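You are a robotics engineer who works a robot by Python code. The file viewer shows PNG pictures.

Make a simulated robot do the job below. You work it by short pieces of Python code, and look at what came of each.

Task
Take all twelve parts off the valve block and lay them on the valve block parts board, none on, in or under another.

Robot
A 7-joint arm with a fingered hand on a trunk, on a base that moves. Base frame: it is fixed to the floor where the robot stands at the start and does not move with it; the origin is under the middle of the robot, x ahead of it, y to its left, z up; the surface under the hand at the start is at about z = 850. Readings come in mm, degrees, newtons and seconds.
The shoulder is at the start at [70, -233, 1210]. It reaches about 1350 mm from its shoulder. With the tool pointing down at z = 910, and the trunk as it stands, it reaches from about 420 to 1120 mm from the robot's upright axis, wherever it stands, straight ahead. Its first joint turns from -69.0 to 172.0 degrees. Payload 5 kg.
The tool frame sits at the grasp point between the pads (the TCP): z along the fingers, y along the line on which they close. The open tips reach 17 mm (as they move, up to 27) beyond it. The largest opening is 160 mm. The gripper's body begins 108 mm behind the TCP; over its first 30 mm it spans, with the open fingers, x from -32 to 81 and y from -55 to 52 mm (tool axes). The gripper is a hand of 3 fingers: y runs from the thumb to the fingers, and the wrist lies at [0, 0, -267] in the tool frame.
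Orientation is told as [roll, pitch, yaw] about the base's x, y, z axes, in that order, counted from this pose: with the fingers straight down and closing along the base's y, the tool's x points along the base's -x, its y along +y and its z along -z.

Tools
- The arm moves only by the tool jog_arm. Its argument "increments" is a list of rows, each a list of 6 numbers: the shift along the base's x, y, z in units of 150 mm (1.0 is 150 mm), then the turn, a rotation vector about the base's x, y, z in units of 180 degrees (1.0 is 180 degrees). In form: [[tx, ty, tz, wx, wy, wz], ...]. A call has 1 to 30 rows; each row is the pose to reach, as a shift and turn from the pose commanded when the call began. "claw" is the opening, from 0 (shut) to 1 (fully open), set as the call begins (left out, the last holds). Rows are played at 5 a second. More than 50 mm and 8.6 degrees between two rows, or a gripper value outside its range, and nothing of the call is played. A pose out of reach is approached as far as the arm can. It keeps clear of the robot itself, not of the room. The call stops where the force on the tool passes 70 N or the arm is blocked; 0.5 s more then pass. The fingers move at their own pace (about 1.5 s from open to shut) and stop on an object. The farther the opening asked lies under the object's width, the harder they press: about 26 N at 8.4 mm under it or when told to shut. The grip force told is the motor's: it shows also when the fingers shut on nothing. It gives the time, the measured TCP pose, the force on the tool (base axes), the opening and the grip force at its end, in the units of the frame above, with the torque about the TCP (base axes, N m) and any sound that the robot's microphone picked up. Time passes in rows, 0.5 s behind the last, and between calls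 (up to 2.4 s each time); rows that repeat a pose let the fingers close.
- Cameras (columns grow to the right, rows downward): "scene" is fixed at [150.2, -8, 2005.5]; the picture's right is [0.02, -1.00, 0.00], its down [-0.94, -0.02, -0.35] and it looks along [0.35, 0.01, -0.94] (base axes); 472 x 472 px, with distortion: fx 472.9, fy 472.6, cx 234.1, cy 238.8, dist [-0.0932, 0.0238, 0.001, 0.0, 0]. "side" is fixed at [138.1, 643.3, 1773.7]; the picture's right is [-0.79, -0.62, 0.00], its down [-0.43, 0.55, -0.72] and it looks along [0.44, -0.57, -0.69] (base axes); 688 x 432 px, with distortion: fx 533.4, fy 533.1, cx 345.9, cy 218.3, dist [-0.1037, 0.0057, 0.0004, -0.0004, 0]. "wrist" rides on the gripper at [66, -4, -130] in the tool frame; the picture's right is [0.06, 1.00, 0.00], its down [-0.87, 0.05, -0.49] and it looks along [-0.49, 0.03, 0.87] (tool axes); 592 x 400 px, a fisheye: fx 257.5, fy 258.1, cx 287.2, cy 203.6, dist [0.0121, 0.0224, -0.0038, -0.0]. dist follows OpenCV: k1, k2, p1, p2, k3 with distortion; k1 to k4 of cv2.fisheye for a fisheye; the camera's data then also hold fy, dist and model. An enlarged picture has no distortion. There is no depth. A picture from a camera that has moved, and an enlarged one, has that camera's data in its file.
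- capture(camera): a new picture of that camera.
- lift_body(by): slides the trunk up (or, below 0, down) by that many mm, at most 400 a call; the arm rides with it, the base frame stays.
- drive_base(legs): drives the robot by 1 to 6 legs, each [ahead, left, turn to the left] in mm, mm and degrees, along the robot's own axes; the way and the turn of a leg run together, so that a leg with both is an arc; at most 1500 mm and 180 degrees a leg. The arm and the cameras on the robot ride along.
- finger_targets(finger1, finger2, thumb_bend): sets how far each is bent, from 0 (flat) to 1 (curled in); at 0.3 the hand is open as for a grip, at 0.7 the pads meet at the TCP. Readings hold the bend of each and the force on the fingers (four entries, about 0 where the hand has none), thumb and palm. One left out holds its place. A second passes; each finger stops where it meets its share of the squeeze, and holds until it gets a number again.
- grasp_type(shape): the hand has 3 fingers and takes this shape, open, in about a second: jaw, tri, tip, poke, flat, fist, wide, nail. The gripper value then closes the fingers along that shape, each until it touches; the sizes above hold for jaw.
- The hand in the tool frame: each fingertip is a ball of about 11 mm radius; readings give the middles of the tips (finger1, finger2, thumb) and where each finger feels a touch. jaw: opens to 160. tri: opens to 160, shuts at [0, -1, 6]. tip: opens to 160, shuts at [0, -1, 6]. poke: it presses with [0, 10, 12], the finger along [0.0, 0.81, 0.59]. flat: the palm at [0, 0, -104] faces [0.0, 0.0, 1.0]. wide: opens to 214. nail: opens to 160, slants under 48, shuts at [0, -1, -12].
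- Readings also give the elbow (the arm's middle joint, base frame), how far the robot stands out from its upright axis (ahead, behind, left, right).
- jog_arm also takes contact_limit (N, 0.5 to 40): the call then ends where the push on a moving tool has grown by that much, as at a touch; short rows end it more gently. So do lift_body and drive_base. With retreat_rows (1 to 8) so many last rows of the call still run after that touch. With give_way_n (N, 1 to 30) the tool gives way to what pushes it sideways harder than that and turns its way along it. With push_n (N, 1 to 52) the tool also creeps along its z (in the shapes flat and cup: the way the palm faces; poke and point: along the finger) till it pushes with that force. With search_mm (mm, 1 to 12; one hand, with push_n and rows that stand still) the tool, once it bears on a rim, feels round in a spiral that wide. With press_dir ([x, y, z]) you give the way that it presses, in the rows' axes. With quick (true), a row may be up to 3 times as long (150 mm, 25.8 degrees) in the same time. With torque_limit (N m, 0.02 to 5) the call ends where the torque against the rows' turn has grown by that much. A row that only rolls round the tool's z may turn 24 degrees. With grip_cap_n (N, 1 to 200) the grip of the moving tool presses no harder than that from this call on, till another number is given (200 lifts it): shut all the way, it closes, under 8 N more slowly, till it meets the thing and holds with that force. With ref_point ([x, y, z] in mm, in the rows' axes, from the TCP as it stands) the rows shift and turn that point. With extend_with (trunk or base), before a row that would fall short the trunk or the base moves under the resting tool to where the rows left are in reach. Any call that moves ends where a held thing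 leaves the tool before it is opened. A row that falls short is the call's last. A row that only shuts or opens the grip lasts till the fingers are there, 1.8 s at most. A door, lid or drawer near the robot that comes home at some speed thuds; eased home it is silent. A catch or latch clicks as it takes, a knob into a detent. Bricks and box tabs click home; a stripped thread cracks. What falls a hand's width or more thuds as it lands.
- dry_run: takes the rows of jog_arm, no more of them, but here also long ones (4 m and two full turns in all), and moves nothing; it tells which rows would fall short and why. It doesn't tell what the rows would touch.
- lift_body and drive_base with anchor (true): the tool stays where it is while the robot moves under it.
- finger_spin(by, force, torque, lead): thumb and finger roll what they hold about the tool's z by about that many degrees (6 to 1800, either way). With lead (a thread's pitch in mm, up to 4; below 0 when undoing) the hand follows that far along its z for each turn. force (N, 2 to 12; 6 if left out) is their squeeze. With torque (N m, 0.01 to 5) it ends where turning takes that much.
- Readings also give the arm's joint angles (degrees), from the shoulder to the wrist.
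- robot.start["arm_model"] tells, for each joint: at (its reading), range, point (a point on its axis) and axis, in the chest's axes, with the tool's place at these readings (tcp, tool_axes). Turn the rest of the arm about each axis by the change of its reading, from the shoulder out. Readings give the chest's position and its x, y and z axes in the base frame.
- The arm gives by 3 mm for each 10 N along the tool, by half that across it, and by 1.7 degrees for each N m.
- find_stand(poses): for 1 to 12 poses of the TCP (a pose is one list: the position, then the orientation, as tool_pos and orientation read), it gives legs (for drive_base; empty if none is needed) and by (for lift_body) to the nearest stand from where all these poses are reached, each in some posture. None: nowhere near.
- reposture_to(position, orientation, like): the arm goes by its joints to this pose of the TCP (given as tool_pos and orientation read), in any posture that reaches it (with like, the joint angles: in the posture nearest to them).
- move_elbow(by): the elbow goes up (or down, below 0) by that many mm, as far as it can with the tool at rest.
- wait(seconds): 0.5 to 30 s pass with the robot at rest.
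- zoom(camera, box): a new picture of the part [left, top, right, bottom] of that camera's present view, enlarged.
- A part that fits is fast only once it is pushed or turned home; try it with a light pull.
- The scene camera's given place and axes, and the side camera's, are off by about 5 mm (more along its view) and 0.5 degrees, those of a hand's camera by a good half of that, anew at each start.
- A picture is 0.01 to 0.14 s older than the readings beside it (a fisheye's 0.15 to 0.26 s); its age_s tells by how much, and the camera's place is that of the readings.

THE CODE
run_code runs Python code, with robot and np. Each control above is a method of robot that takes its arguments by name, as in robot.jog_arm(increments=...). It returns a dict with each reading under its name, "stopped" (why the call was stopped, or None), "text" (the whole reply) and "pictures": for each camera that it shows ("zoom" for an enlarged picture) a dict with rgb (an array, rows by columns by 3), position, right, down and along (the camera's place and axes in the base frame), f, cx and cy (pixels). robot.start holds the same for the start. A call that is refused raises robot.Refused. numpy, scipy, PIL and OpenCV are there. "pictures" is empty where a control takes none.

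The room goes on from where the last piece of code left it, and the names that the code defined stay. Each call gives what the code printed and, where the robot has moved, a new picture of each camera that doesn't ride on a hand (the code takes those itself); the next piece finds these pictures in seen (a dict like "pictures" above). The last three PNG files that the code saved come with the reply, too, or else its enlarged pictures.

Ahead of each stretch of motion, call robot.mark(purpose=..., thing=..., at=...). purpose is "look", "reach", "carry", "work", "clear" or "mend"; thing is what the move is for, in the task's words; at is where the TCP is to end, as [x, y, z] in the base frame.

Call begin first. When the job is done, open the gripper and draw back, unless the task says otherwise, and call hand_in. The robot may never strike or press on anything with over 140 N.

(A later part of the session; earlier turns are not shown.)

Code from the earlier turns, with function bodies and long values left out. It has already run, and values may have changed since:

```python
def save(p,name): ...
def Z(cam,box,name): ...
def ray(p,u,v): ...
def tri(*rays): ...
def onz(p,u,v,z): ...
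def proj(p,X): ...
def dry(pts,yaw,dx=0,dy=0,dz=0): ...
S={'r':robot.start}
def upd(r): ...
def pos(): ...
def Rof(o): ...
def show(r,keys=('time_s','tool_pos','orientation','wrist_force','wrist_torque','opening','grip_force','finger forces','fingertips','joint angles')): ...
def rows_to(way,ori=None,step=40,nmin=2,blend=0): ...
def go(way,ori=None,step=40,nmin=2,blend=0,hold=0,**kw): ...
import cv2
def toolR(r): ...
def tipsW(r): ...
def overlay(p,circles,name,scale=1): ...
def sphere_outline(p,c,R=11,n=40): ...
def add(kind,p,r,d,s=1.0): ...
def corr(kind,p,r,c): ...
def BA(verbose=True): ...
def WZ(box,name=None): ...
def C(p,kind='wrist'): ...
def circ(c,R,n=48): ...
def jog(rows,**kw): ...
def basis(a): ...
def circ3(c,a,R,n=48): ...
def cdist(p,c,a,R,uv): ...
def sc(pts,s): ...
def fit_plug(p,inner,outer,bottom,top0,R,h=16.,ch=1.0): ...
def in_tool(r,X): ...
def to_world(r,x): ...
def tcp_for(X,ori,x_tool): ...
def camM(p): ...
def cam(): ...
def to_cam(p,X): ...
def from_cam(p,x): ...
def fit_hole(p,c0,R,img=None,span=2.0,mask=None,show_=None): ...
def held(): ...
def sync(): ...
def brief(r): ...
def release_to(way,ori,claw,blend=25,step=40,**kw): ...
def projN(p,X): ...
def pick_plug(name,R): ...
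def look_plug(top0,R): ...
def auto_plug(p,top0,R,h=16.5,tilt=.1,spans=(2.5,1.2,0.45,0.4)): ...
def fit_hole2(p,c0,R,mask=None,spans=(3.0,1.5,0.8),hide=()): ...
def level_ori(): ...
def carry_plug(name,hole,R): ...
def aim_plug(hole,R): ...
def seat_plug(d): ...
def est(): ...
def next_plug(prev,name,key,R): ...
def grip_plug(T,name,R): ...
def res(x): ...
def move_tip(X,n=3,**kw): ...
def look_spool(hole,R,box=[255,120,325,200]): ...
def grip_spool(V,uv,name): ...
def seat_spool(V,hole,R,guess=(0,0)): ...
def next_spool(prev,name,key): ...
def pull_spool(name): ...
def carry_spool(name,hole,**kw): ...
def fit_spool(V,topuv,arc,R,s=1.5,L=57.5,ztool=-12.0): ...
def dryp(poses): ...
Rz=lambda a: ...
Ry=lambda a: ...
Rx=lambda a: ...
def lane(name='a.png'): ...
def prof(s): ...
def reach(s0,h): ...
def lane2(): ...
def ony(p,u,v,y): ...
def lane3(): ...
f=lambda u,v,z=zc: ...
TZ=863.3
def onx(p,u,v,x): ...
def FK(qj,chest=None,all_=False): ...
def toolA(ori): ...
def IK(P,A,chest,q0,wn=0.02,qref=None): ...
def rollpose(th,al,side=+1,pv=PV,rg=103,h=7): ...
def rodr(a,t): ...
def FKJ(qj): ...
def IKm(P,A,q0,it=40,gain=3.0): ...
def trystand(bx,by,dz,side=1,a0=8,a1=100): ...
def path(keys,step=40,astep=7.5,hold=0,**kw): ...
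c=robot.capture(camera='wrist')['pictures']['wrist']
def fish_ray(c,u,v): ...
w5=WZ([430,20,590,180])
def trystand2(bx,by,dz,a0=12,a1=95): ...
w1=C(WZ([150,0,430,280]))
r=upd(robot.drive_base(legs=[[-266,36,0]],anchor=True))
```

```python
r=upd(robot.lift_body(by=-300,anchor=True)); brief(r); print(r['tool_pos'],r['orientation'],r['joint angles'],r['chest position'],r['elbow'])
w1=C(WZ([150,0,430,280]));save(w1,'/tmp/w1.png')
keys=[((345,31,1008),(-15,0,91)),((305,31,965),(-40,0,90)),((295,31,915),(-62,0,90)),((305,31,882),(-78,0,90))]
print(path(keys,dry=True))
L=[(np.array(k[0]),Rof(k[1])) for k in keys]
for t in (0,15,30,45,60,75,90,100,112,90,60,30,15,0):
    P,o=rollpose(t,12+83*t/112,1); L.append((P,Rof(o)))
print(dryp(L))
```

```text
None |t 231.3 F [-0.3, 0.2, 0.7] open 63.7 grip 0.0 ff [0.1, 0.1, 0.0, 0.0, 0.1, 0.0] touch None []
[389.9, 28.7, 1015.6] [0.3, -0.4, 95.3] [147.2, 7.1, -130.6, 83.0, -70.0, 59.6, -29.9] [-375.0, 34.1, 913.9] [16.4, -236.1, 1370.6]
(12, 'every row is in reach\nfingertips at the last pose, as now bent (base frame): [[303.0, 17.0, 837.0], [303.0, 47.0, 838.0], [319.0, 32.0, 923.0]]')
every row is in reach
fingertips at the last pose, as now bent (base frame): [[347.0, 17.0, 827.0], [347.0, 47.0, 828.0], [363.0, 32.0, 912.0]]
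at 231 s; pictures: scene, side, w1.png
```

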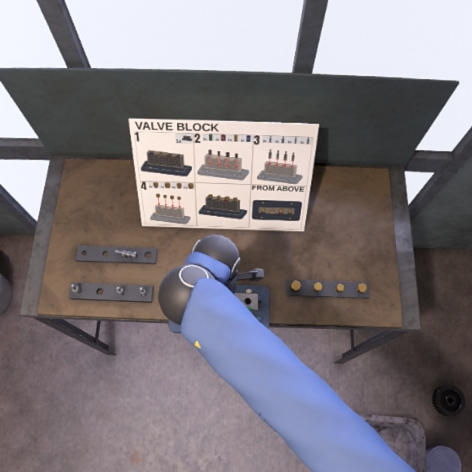

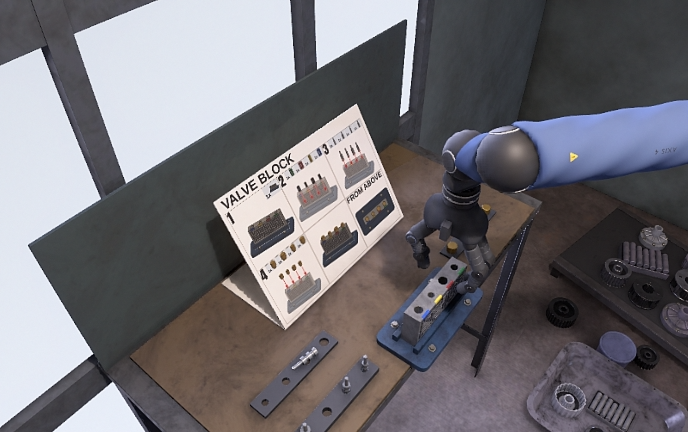

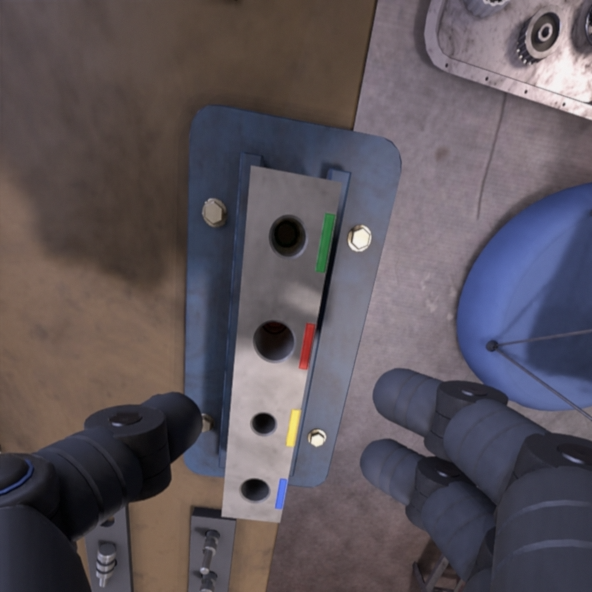

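```python
print('table',[onz(w1,*u,TZ-1.5) for u in ((377,1),(354,128),(264,590))])
print('plate front',[onz(w1,*u,TZ+14) for u in ((401,172),(329,468))],'rear',[onz(w1,*u,TZ+14) for u in ((189,140),(185,390))])
print('block top',[onz(w1,*u,963.2) for u in ((250,166),(341,182),(221,516),(282,522))])
robot.mark(purpose='reach',thing='valve block plate (to tip the springs out)',at=[349,31,871])
keys[-1]=((309,31,880),(-78,0,90))
r=path(keys,claw=0.225); brief(r); print(r['tool_pos'],r['orientation'],r['joint angles'],r['fingertips'])
w1=C(WZ([150,60,430,340]));save(w1,'/tmp/w1.png')
p=C(Z('side',[370,270,510,400],'/tmp/p.png'),'side')
```

```text
table [array([ 367.4, -145.2,  861.8]), array([367.2, -94. , 861.8]), array([372.4, 302. , 861.8])]
plate front [array([337.9, -76. , 877.3]), array([338. , 127.6, 877.3])] rear [array([457.6, -72.4, 877.3]), array([457.3,  75.4, 877.3])]
block top [array([415.7, -57.8, 963.2]), array([380. , -58.1, 963.2]), array([415.9, 117.3, 963.2]), array([378.5, 116.7, 963.2])]
None |t 234.3 F [-0.2, -0.2, 0.4] open 36.1 grip 0.2 ff [0.0, 0.0, 0.0, 0.0, 0.0, 0.1] touch None []
[307.2, 30.6, 879.4] [-78.2, -0.2, 90.2] [148.8, -9.8, -130.9, 142.2, -83.0, -41.1, 66.7] [[14.9, 27.2, 5.9], [-15.3, 29.2, 5.9], [0.9, -30.1, 4.8]]
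at 234 s; pictures: scene, side, w1.png, p.png
```

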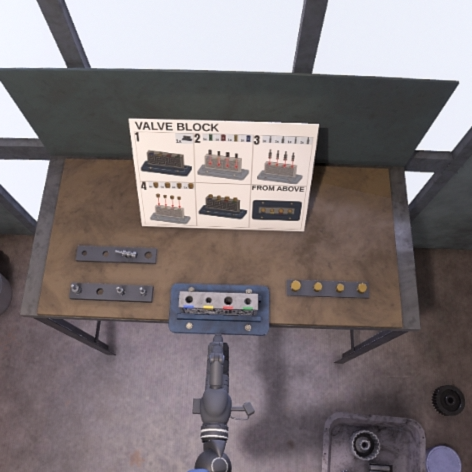

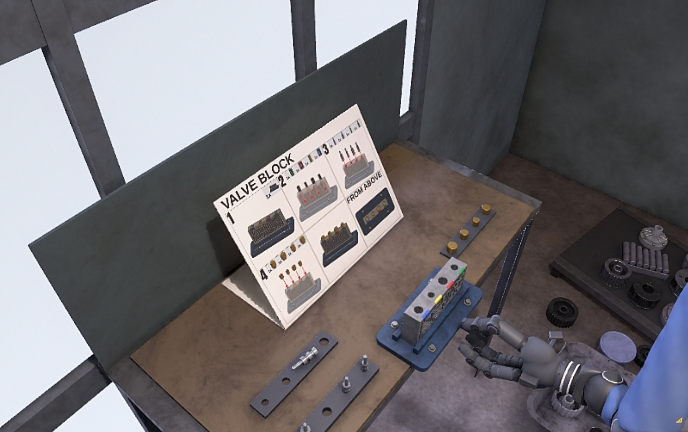

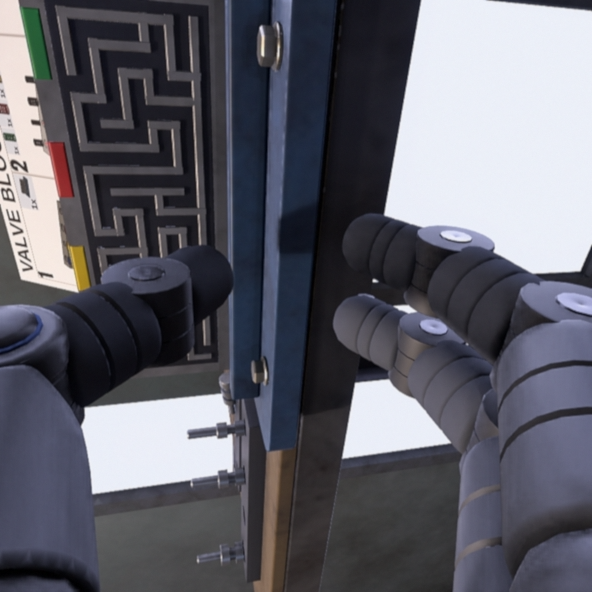

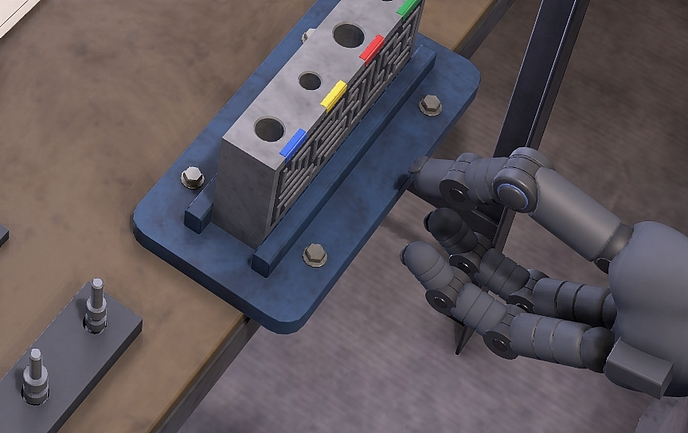

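```python
print('top',[onx(w1,*u,338) for u in ((295,2),(268,448))],'bot',[onx(w1,*u,338) for u in ((336,2),(295,447))])
print('rail',[onx(w1,*u,368) for u in ((226,2),(232,398))],'wood bottom',[onx(w1,*u,370) for u in ((294,452),(286,590))],'steel',[onx(w1,*u,366) for u in ((302,452),(288,588),(420,2),(322,590))])
print(est())
r=go([(325,30,874),(348.5,30,871.2)],ori=(-78,0,90),step=14,blend=8,contact_limit=6); brief(r); print(r['tool_pos'],r['orientation'],r['joint angles'],r['fingertips'])
w1=C(WZ([190,100,390,300]));save(w1,'/tmp/w1.png')
p=C(Z('side',[390,290,480,380],'/tmp/p.png'),'side')
print(est())
```

```text
top [array([338. , -52.7, 875.6]), array([338. , 137.9, 878.3])] bot [array([338. , -53.6, 862.7]), array([338. , 139.7, 863.9])]
rail [array([368. , -53.7, 893.7]), array([368. , 128.4, 893.7])] wood bottom [array([370. , 180.5, 854.7]), array([370. , 342.4, 851.8])] steel [array([366. , 176.9, 850.7]), array([366. , 331.9, 851.5]), array([366. , -58.5, 821.3]), array([366. , 345.4, 821.9])]
(array([307.2,  30.6, 879.4]), array([307.3,  29.6, 880. ]))
None |t 236.3 F [-2.6, 0.6, 0.1] open 35.8 grip 0.0 ff [0.0, 0.0, 0.1, 0.0, 2.4, 0.0] touch [None, None, [0.3, -24.8, 13.8]] []
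[349.2, 31.3, 871.0] [-78.2, 0.1, 89.7] [147.9, -9.4, -135.4, 137.5, -76.4, -44.0, 59.5] [[14.9, 27.2, 5.9], [-15.3, 29.2, 5.9], [0.9, -30.1, 4.8]]
(array([349.2,  31.3, 871. ]), array([349. ,  30.9, 870.1]))
at 236 s; pictures: scene, side, w1.png, p.png
```

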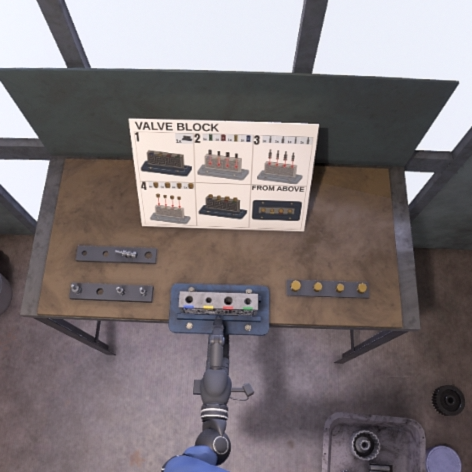

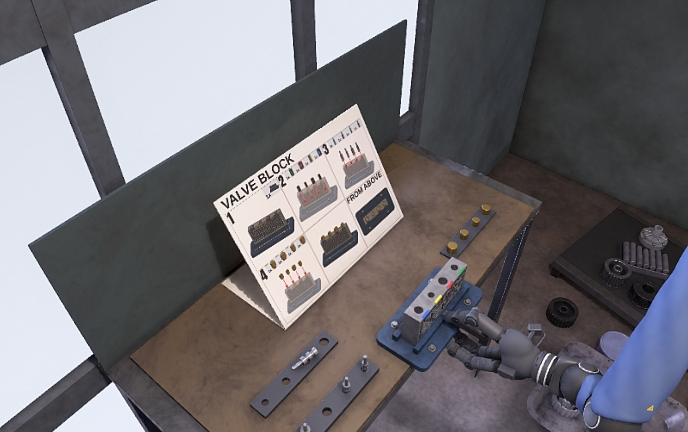

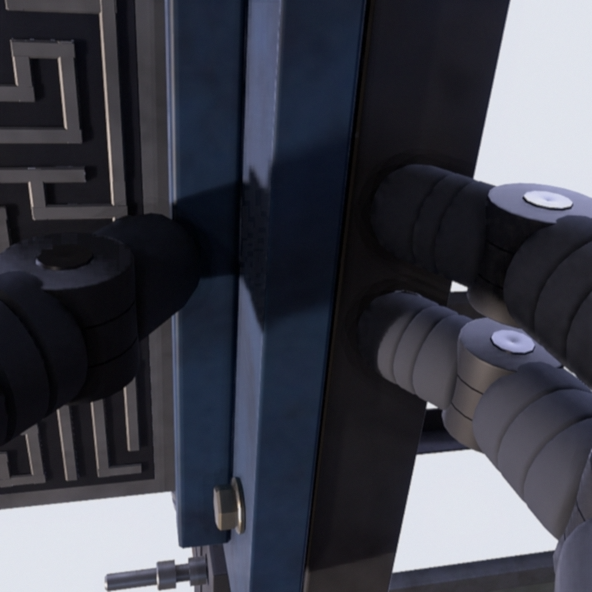

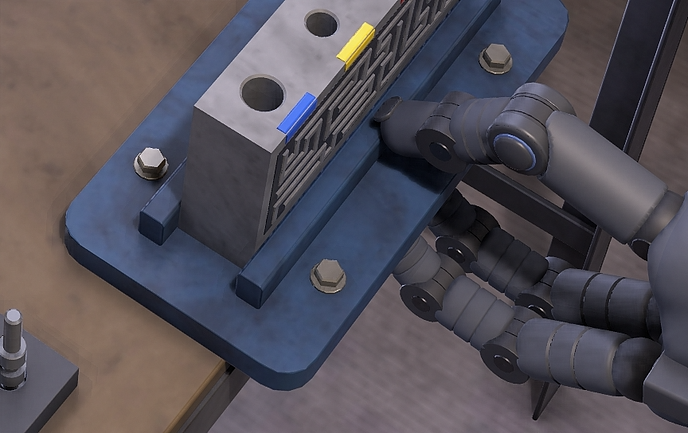

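```python
print(dryp([(np.array([347.7,30.5,870.5]),Rof((-82,0,90)))]))
rows=[(-1.4,0,0,0,-3.8,0)]*5
r=jog(rows,claw=0.0,grip_cap_n=200); brief(r); print(r['tool_pos'],r['orientation'],r['joint angles'],r['fingertips'],r['wrist_torque'])
print(est()); print(tipsW(r) if 'tipsW' in globals() else '')
w1=C(WZ([190,100,390,300]));save(w1,'/tmp/w1.png')
```

```text
every row is in reach
fingertips at the last pose, as now bent (base frame): [[350.0, 17.0, 842.0], [350.0, 47.0, 841.0], [358.0, 32.0, 899.0]]
None |t 238.8 F [2.1, -0.3, 0.2] open 19.1 grip 25.9 ff [11.7, 10.9, 0.0, 0.1, 18.0, 0.1] touch [[14.8, 6.8, 4.7], [-14.9, 6.3, 4.2], [-5.4, -25.6, 16.4]] []
[349.3, 31.6, 868.4] [-82.2, 0.2, 89.9] [145.5, -13.3, -136.8, 137.8, -84.7, -46.4, 69.7] [[15.3, 14.6, 5.9], [-15.7, 14.5, 5.8], [0.2, -23.3, 2.8]] [0.12, -0.3, -0.02]
(array([349.3,  31.6, 868.4]), array([349. ,  31.2, 868.8]))
[[353.1  16.2 853.2]
 [353.1  47.2 853.2]
 [355.2  31.5 891.1]]
at 239 s; pictures: scene, side, w1.png
```

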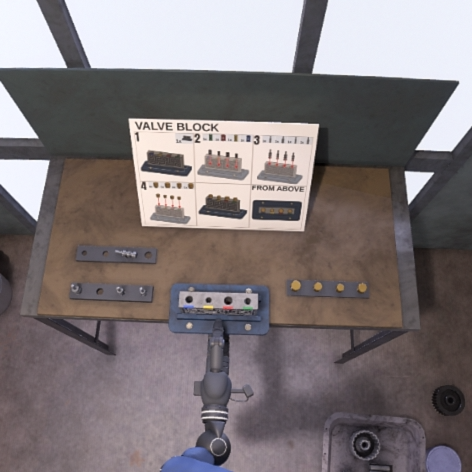

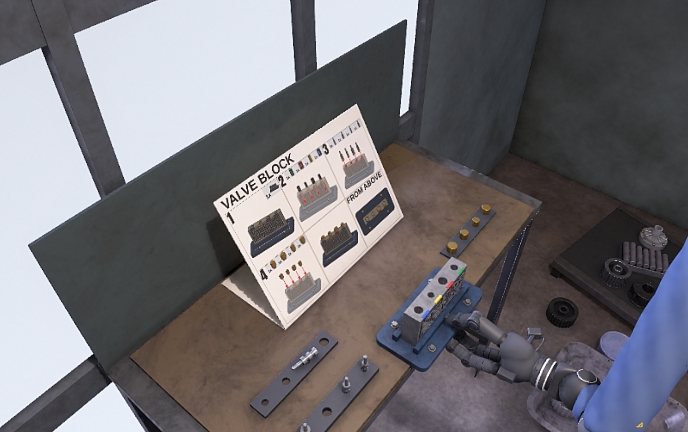

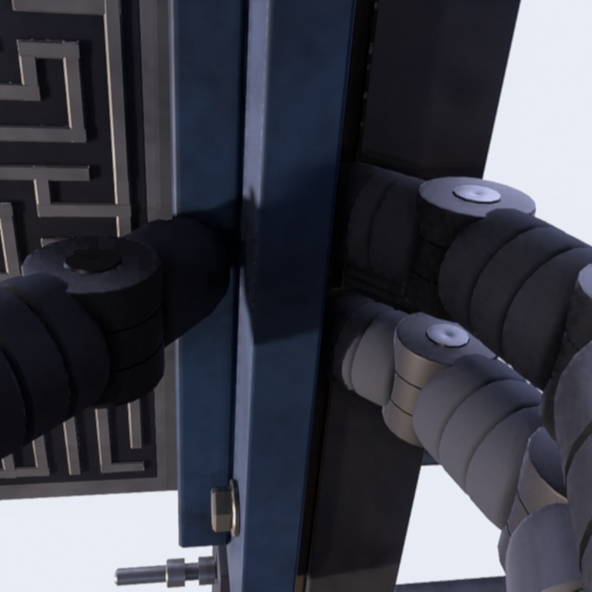

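```python
GT=np.array([0,-2.5,5.0]); PV=np.array([457.6,31.3,TZ]); 
def hp(th,al,u,pv=None,w=7.1):
    pv=PV if pv is None else pv
    t=np.radians(th); g=pv+np.array([-u*np.cos(t)+w*np.sin(t),0,u*np.sin(t)+w*np.cos(t)])
    ori=(al-90,0,90); return g-toolA(ori)@GT,ori
CUR=dict(th=0,al=7.8,u=103.2,pv=PV.copy())
def roll(th,al,u,pv=None,dps=4.0,hold=0,dry=False,ease=0.5,**kw):
    a=dict(CUR); pv=a['pv'] if pv is None else np.array(pv,float)
    n=max(2,int(np.ceil(max(abs(th-a['th']),abs(al-a['al']))/dps))); P0,o0=hp(a['th'],a['al'],a['u'],a['pv']); rows=[]
    for i in range(1,n+1):
        t=i/n; e=(1-ease)*t+ease*(3*t*t-2*t**3)
        P,o=hp(a['th']+(th-a['th'])*e,a['al']+(al-a['al'])*e,a['u']+(u-a['u'])*e,a['pv']+(pv-a['pv'])*e)
        rows.append([float(v) for v in list((P-P0)/150)+list((Rof(o)*Rof(o0).inv()).as_rotvec(degrees=True)/180)])
    rows+=[rows[-1]]*hold
    if dry: return robot.dry_run(increments=rows)['text']
    r=upd(robot.jog_arm(increments=rows,**kw)); CUR.update(th=th,al=al,u=u,pv=pv)
    brief(r); print('cmd',P,o,'meas',r['tool_pos'],r['orientation'],'tips',r['fingertips'],'T',r['wrist_torque'],'q',r['joint angles']); return r
print(hp(0,7.8,103.2),pos())
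robot.mark(purpose='work',thing='valve block (tip it to pour out the springs)',at=[float(v) for v in hp(112,97,98)[0]])
r=roll(22,27,103.5)
w1=C(WZ([190,100,390,300]));save(w1,'/tmp/w1.png')
p=C(Z('side',[360,230,510,380],'/tmp/p.png'),'side')
```

```text
(array([349.1,  31.3, 868.6]), (-82.2, 0, 90)) [349.   31.2 868.8]
None |t 240.5 F [0.1, -1.1, -25.0] open 14.6 grip 26.2 ff [14.6, 14.7, 0.0, 0.0, 5.9, 0.0] touch [[14.2, 13.4, 6.8], [-15.5, 13.1, 7.0], [-0.1, 0.5, -0.5]] []
cmd [358.7  31.3 908.7] (-63.0, 0, 90) meas [357.5, 30.5, 909.2] [-62.1, 0.5, 90.1] tips [[14.3, 20.8, 8.9], [-15.3, 19.7, 7.7], [-0.7, -9.5, -0.6]] T [-0.01, 0.08, -0.04] q [149.4, 10.2, -124.7, 132.1, -64.4, -25.2, 26.4]
at 240 s; pictures: scene, side, w1.png, p.png
```

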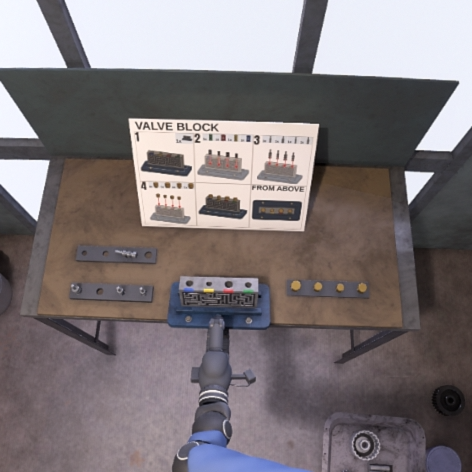

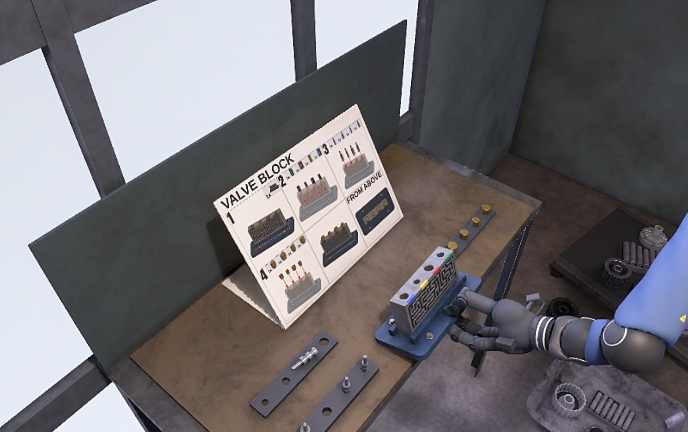

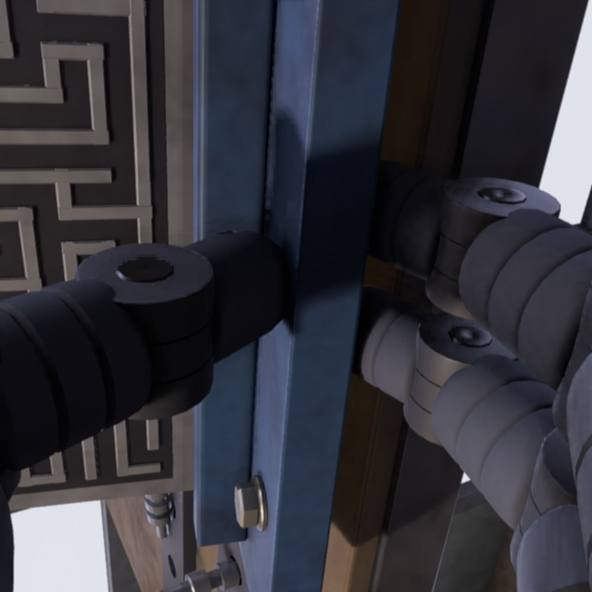

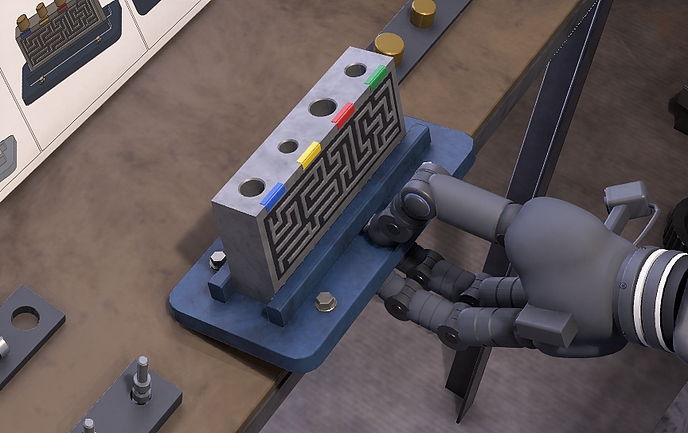

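```python
def state(r,pv=None):
    pv=CUR['pv'] if pv is None else pv
    A=toolA(r['orientation']); P=np.array(r['tool_pos']); tp=np.array(r['fingertips'])@A.T+P
    out={'tips':tp}
    if r.get('touch') and all(t is not None for t in r['touch']):
        tc=np.array(r['touch'])@A.T+P; f=(tc[0]+tc[1])/2-pv; th=np.degrees(np.arctan2(f[2],-f[0])); t=np.radians(th)
        eu=np.array([-np.cos(t),0,np.sin(t)]); ew=np.array([np.sin(t),0,np.cos(t)]); k=tc[2]-pv
        F=np.array(r['wrist_force']); M=np.cross(P-pv,F)[1]/1000+r['wrist_torque'][1]
        print('theta %.1f finger u %.1f thumb u %.1f w %.1f | moment on hand about pivot %.2f | F along u %.1f w %.1f'%(th,f@eu,k@eu,k@ew,M,F@eu,F@ew))
    return out
state(S['r'])
r=roll(46,46,103); state(r)
w1=C(WZ([190,100,390,300]));save(w1,'/tmp/w1.png')
p=C(Z('side',[360,230,510,380],'/tmp/p.png'),'side')
```

```text
theta 17.2 finger u 104.9 thumb u 109.8 w 13.9 | moment on hand about pivot -2.42 | F along u -7.5 w -23.9
None |t 242.1 F [-0.2, -1.2, -14.9] open 14.4 grip 26.2 ff [11.4, 11.3, 0.1, 0.0, 11.9, 0.0] touch [[15.3, 9.8, 7.1], [-14.4, 9.9, 6.9], [-0.1, -4.1, 1.1]] []
cmd [385.9  31.3 944.2] (-44.0, 0, 90) meas [383.3, 30.5, 946.3] [-43.2, 0.2, 90.0] tips [[15.4, 16.6, 7.9], [-14.5, 17.1, 8.0], [0.1, -13.2, -0.2]] T [-0.02, 0.08, -0.03] q [146.1, 18.7, -117.5, 118.4, -64.1, -0.2, 6.4]
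theta 42.9 finger u 104.6 thumb u 109.5 w 14.3 | moment on hand about pivot -1.04 | F along u -10.0 w -11.1
at 242 s; pictures: scene, side, w1.png, p.png
```

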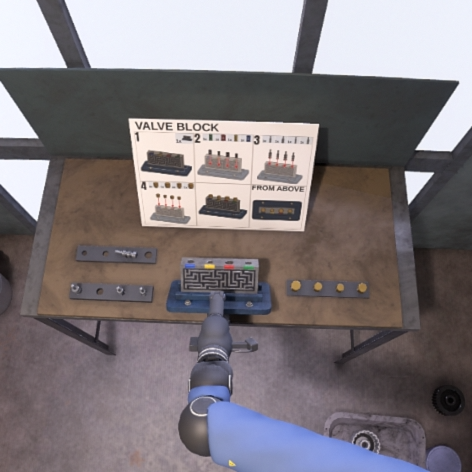

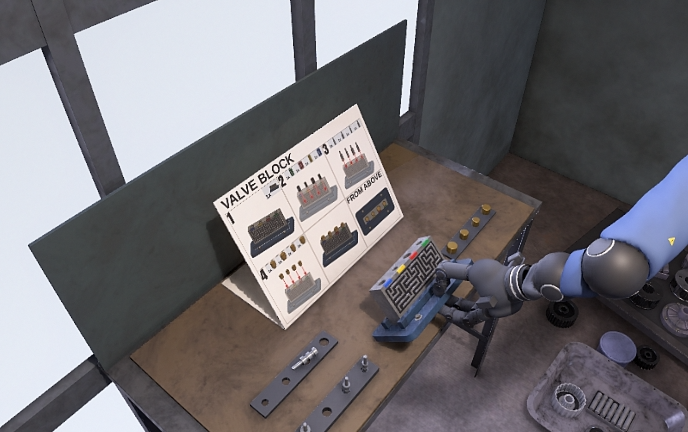

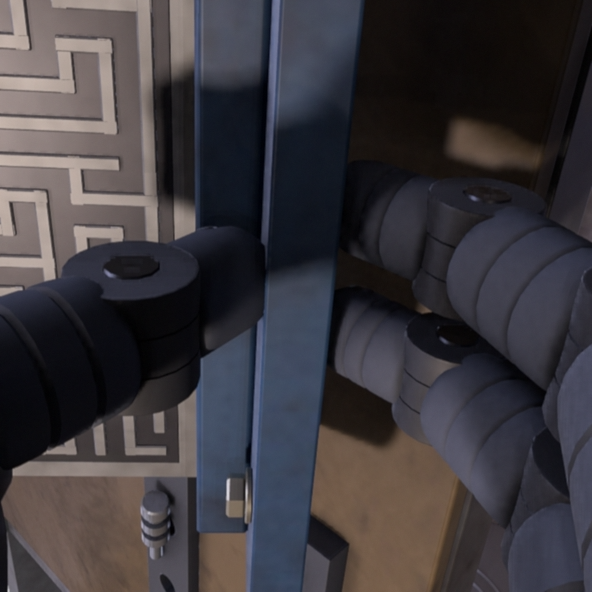

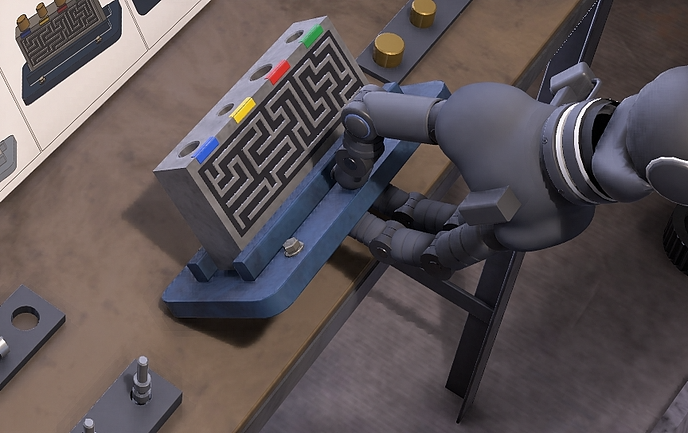

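```python
def blk(pts,th,pv):
    t=np.radians(th); eu=np.array([-np.cos(t),0,np.sin(t)]); ew=np.array([np.sin(t),0,np.cos(t)])
    return [np.array([pv[0],pv[1]+y,pv[2]])+u*eu+w*ew for u,y,w in pts]
def seg(a,b,n=12): return [np.array(a)+(np.array(b)-np.array(a))*i/n for i in range(n+1)]
EDG=sum([seg(a,b) for a,b in (((42,88,100),(78,88,100)),((42,-88,100),(78,-88,100)),((42,88,100),(42,-88,100)),((78,88,100),(78,-88,100)),((42,88,100),(42,88,14)),((78,88,100),(78,88,14)),
   ((14,120,0),(106,120,0)),((14,120,14),(106,120,14)),((120,106,0),(120,-106,0)),((120,106,14),(120,-106,14)))],[])
pa=C(Z('side',[380,260,460,360],'/tmp/p.png'),'side'); print(pa['rgb'].shape)
overlay(pa,[(blk(EDG,42.9,(457.6,29.6,TZ)),(255,0,0))],'/tmp/p.png',2)
```

```text
(433, 688, 3)
at 242 s; pictures: p.png
```

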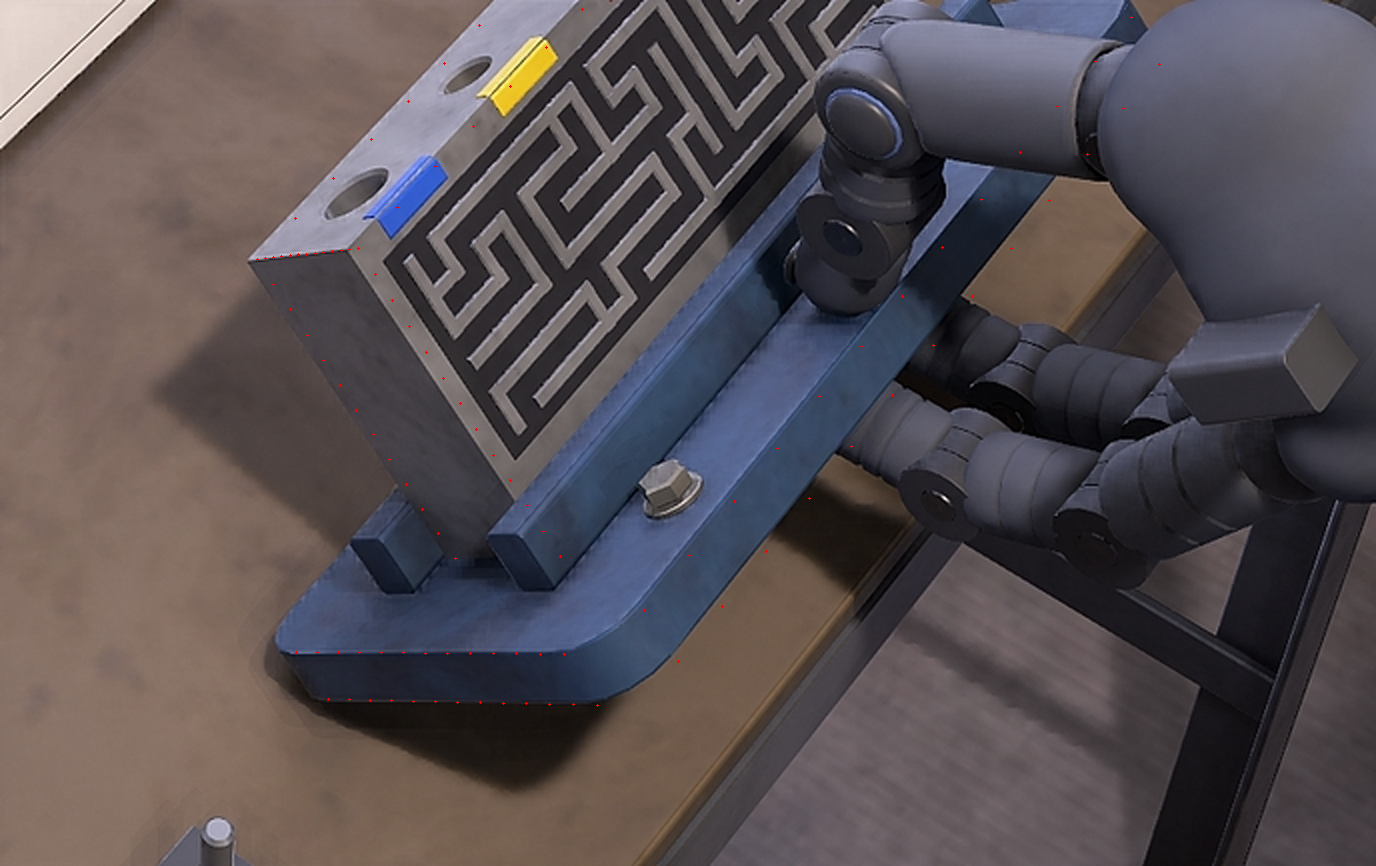

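```python
w1=C(WZ([170,60,410,340]))
E2=EDG+sum([seg(a,b,40) for a,b in (((120,106,0),(120,-106,0)),((120,106,14),(120,-106,14)),((90,100,30),(90,-100,30)),((90,100,14),(90,-100,14)),((78,88,100),(78,88,14)))],[])
overlay(w1,[(blk(E2,42.9,(457.6,29.6,TZ)),(255,0,0))],'/tmp/w1.png',2)
qa=C(Z('scene',[155,245,285,335],'/tmp/q.png'),'scene')
overlay(qa,[(blk(E2,42.9,(457.6,29.6,TZ)),(255,0,0)),([np.array([370.8+0.009*(y-30),y,TZ]) for y in range(-130,190,10)],(0,255,0))],'/tmp/q.png',3)
```

```text
at 242 s; pictures: w1.png, q.png
```

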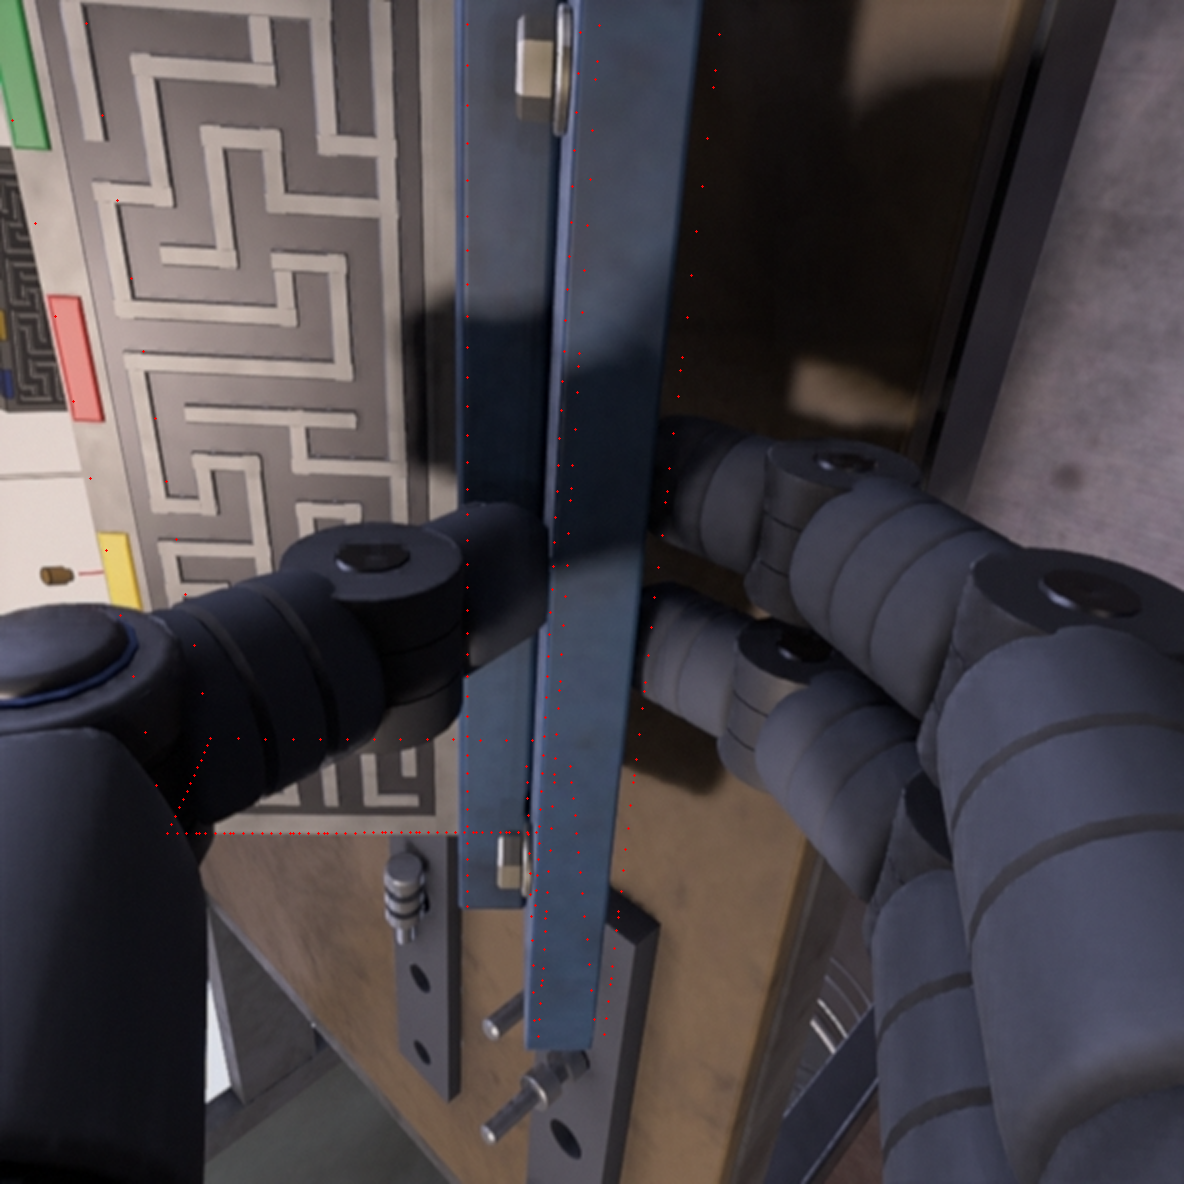

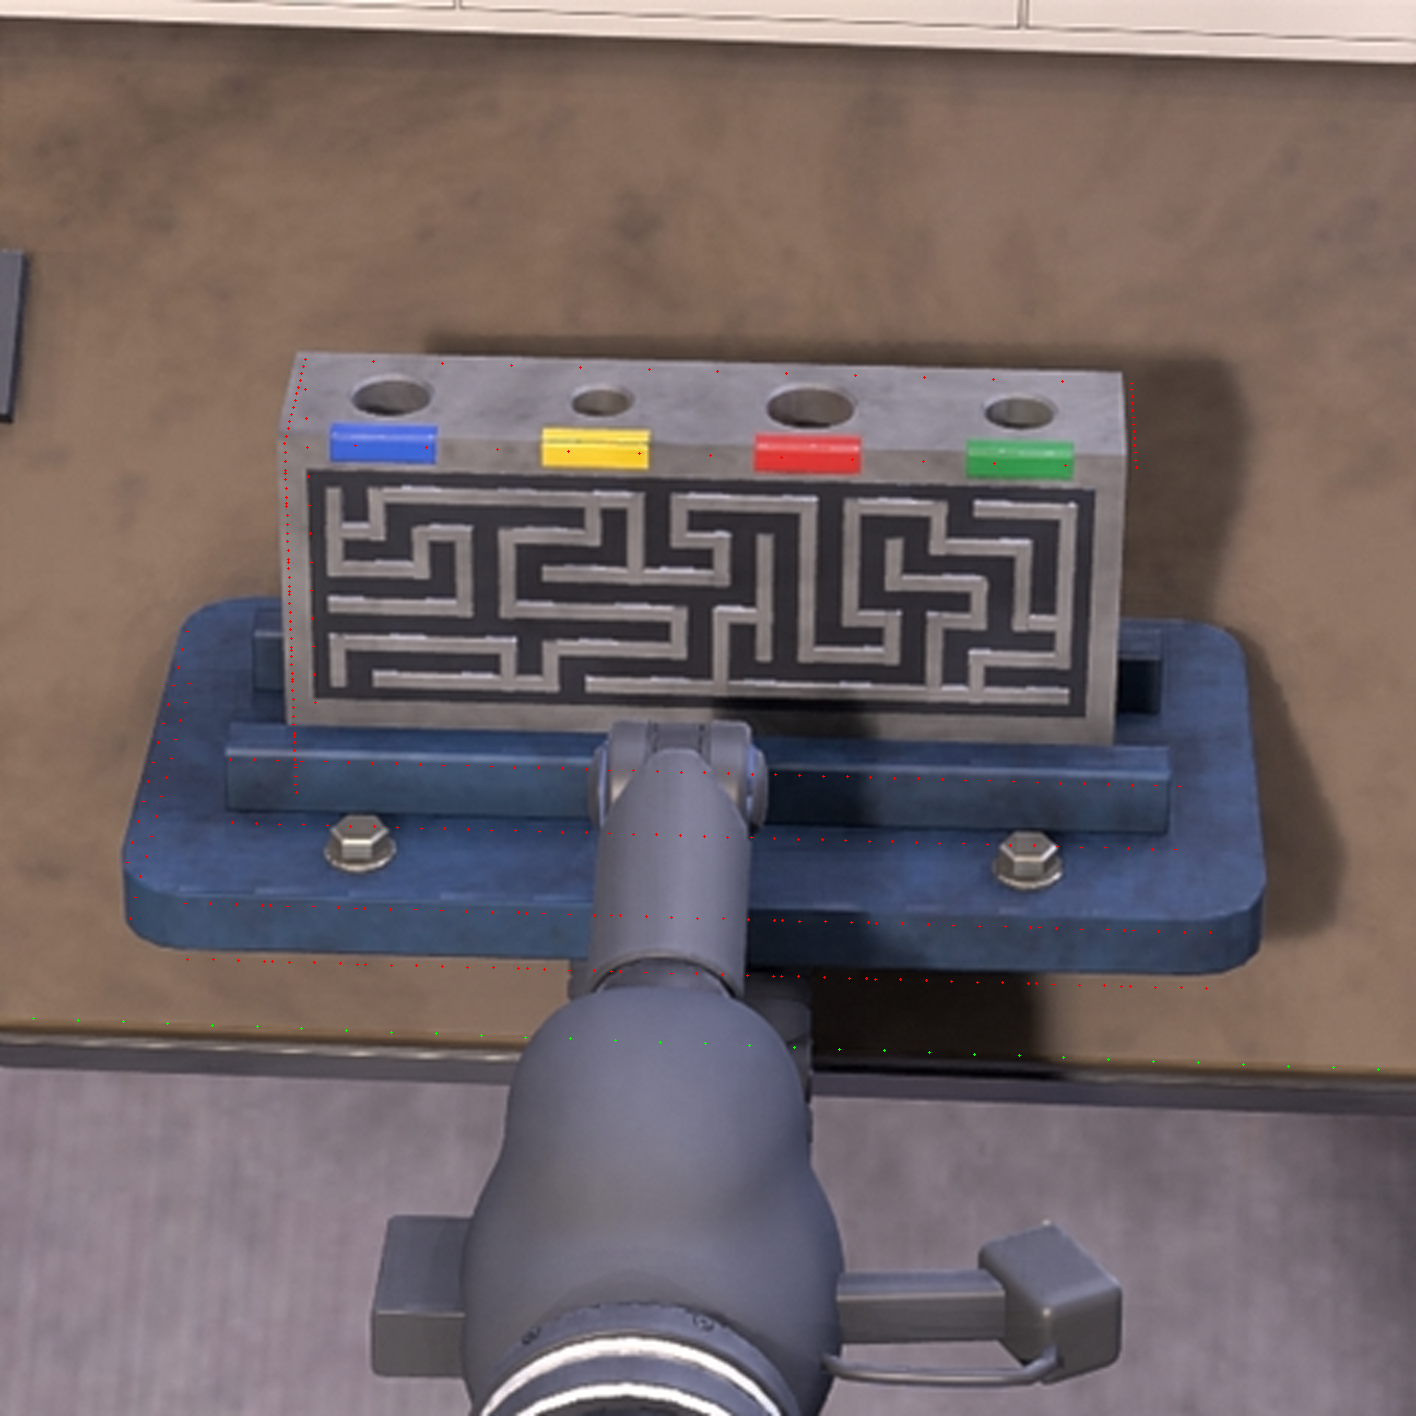

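```python
def hp2(th,al,ut,pv,yo=0):
    t=np.radians(th); l=np.radians(th-al); eu=np.array([-np.cos(t),0,np.sin(t)]); ew=np.array([np.sin(t),0,np.cos(t)])
    d=(32+5*np.sin(l))/np.cos(l); ori=(al-90,0,90); A=toolA(ori)
    return np.array(pv)+ut*eu+24*ew-A@np.array([0,-d/2-2.5+yo,2.5]),ori
PV2=np.array([459,31.3,TZ])
from scipy.optimize import fsolve
CMD=np.array([383.9,31.3,946.8])
s_=fsolve(lambda x:(hp2(x[0],46,x[1],PV2)[0]-CMD)[[0,2]],[46,105]); print(s_)
CUR=dict(th=s_[0],al=46,u=s_[1],pv=PV2.copy(),yo=0)
def roll2(th,al,u,yo=0,pv=None,dps=3.0,hold=0,dry=False,ease=0.5,upow=1,**kw):
    a=dict(CUR); pv=a['pv'] if pv is None else np.array(pv,float)
    P0,o0=hp2(a['th'],a['al'],a['u'],a['pv'],a['yo']); rows=[]
    n=max(2,int(np.ceil(max(abs(th-a['th']),abs(al-a['al']),np.linalg.norm(pv-a['pv'])/2)/dps)))
    for i in range(1,n+1):
        t=i/n; e=(1-ease)*t+ease*(3*t*t-2*t**3)
        P,o=hp2(a['th']+(th-a['th'])*e,a['al']+(al-a['al'])*e,a['u']+(u-a['u'])*e**upow,a['pv']+(pv-a['pv'])*e,a['yo']+(yo-a['yo'])*e)
        rows.append([float(v) for v in list((P-P0)/150)+list((Rof(o)*Rof(o0).inv()).as_rotvec(degrees=True)/180)])
    rows+=[rows[-1]]*hold
    if dry: return robot.dry_run(increments=rows)['text']
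    r=upd(robot.jog_arm(increments=rows,**kw)); CUR.update(th=th,al=al,u=u,pv=pv,yo=yo)
    brief(r); print('cmd',P,o,'meas',r['tool_pos'],r['orientation'],'tips',r['fingertips'],'T',r['wrist_torque'],'q',r['joint angles']); state(r); return r
print(roll2(62,48,97,dry=True))
r=roll2(62,48,97,upow=1.5)
w1=C(WZ([190,100,390,300]));save(w1,'/tmp/w1.png')
pa=C(Z('side',[370,240,470,360],'/tmp/p.png'),'side'); overlay(pa,[(blk(EDG,62,(459,30.5,TZ)),(255,0,0))],'/tmp/p.png',2)
```

```text
[ 45.2 109.4]
every row is in reach
fingertips at the last pose, as now bent (base frame): [[412.0, 17.0, 930.0], [412.0, 47.0, 930.0], [429.0, 32.0, 956.0]]
None |t 243.8 F [-2.2, -2.7, 14.4] open 20.3 grip 25.7 ff [10.8, 10.8, 0.0, 0.1, 25.0, 0.0] touch [[14.4, 0.8, 4.7], [-15.0, 1.0, 4.5], [-0.5, -15.5, 0.3]] []
cmd [418.4  31.3 948.9] (-42.0, 0, 90) meas [418.8, 32.7, 959.1] [-41.8, 0.1, 89.8] tips [[15.3, 8.0, 2.9], [-15.5, 8.4, 2.3], [0.8, -24.0, 3.1]] T [-0.02, 0.11, -0.04] q [144.7, 18.3, -118.3, 112.3, -63.5, 2.5, 1.4]
theta 67.6 finger u 99.3 thumb u 108.8 w 14.0 | moment on hand about pivot 0.48 | F along u 14.2 w 3.5
at 244 s; pictures: scene, side, w1.png, p.png
```

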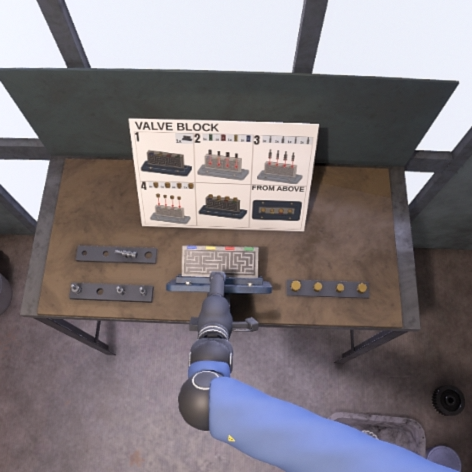

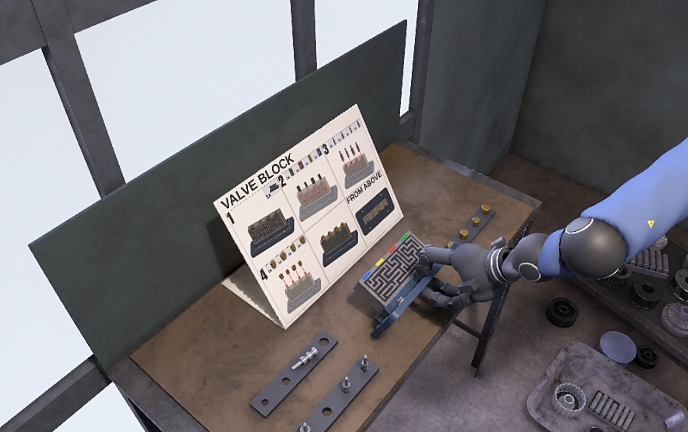

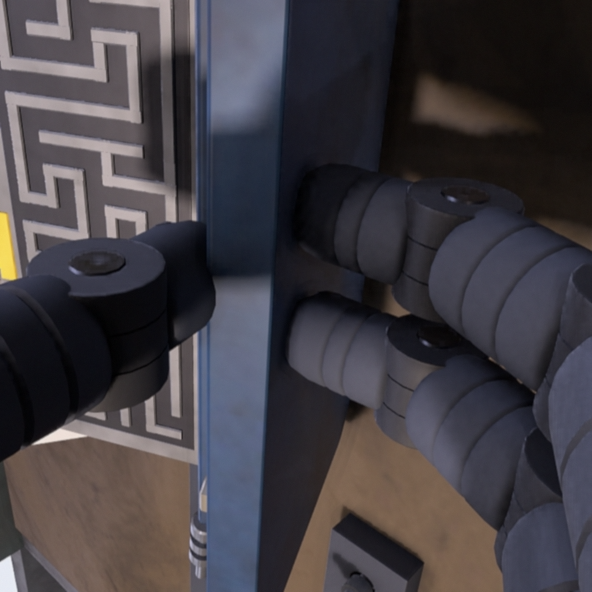

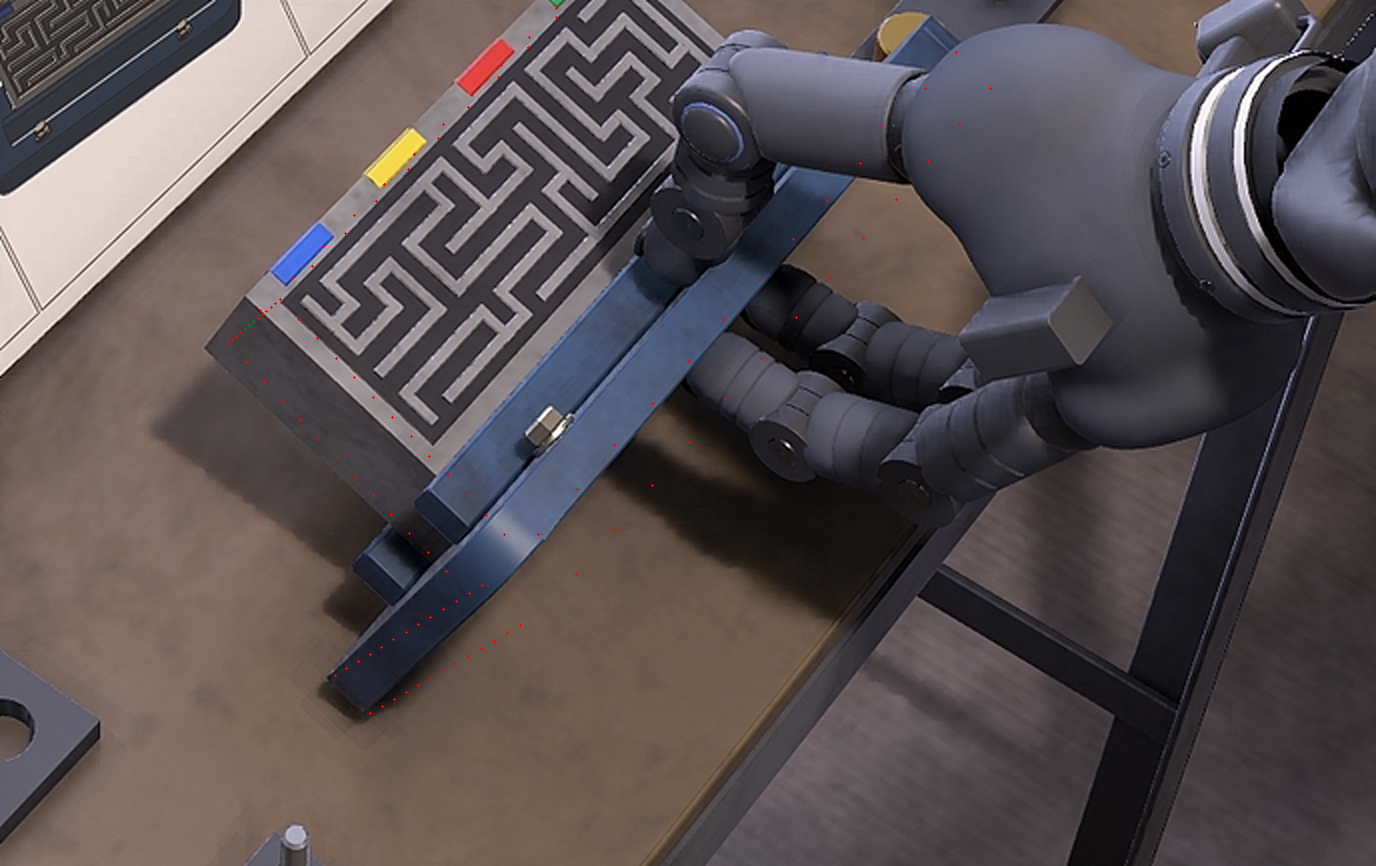

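```python
r=jog([(0.7,0,-1.7),(1.1,0,-2.8),(1.5,0,-3.7),(1.5,0,-3.7)],grip_cap_n=8); brief(r); print(r['tool_pos'],r['orientation'],r['fingertips']); state(r)
w1=C(WZ([190,100,390,300]));save(w1,'/tmp/w1.png')
```

```text
None |t 245.1 F [3.0, -0.5, 5.5] open 18.8 grip 8.3 ff [0.7, 1.1, 0.0, 0.0, 5.8, 0.0] touch [[14.9, 2.5, 8.3], [-15.5, 1.9, 8.4], [-0.2, -16.6, 1.0]] []
[419.4, 31.9, 953.0] [-42.0, 0.2, 89.9] [[15.0, 11.4, 5.0], [-15.3, 10.0, 3.5], [0.8, -25.1, 3.7]]
theta 66.5 finger u 89.4 thumb u 102.4 w 15.5 | moment on hand about pivot 0.48 | F along u 3.8 w 4.9
at 245 s; pictures: scene, side, w1.png
```

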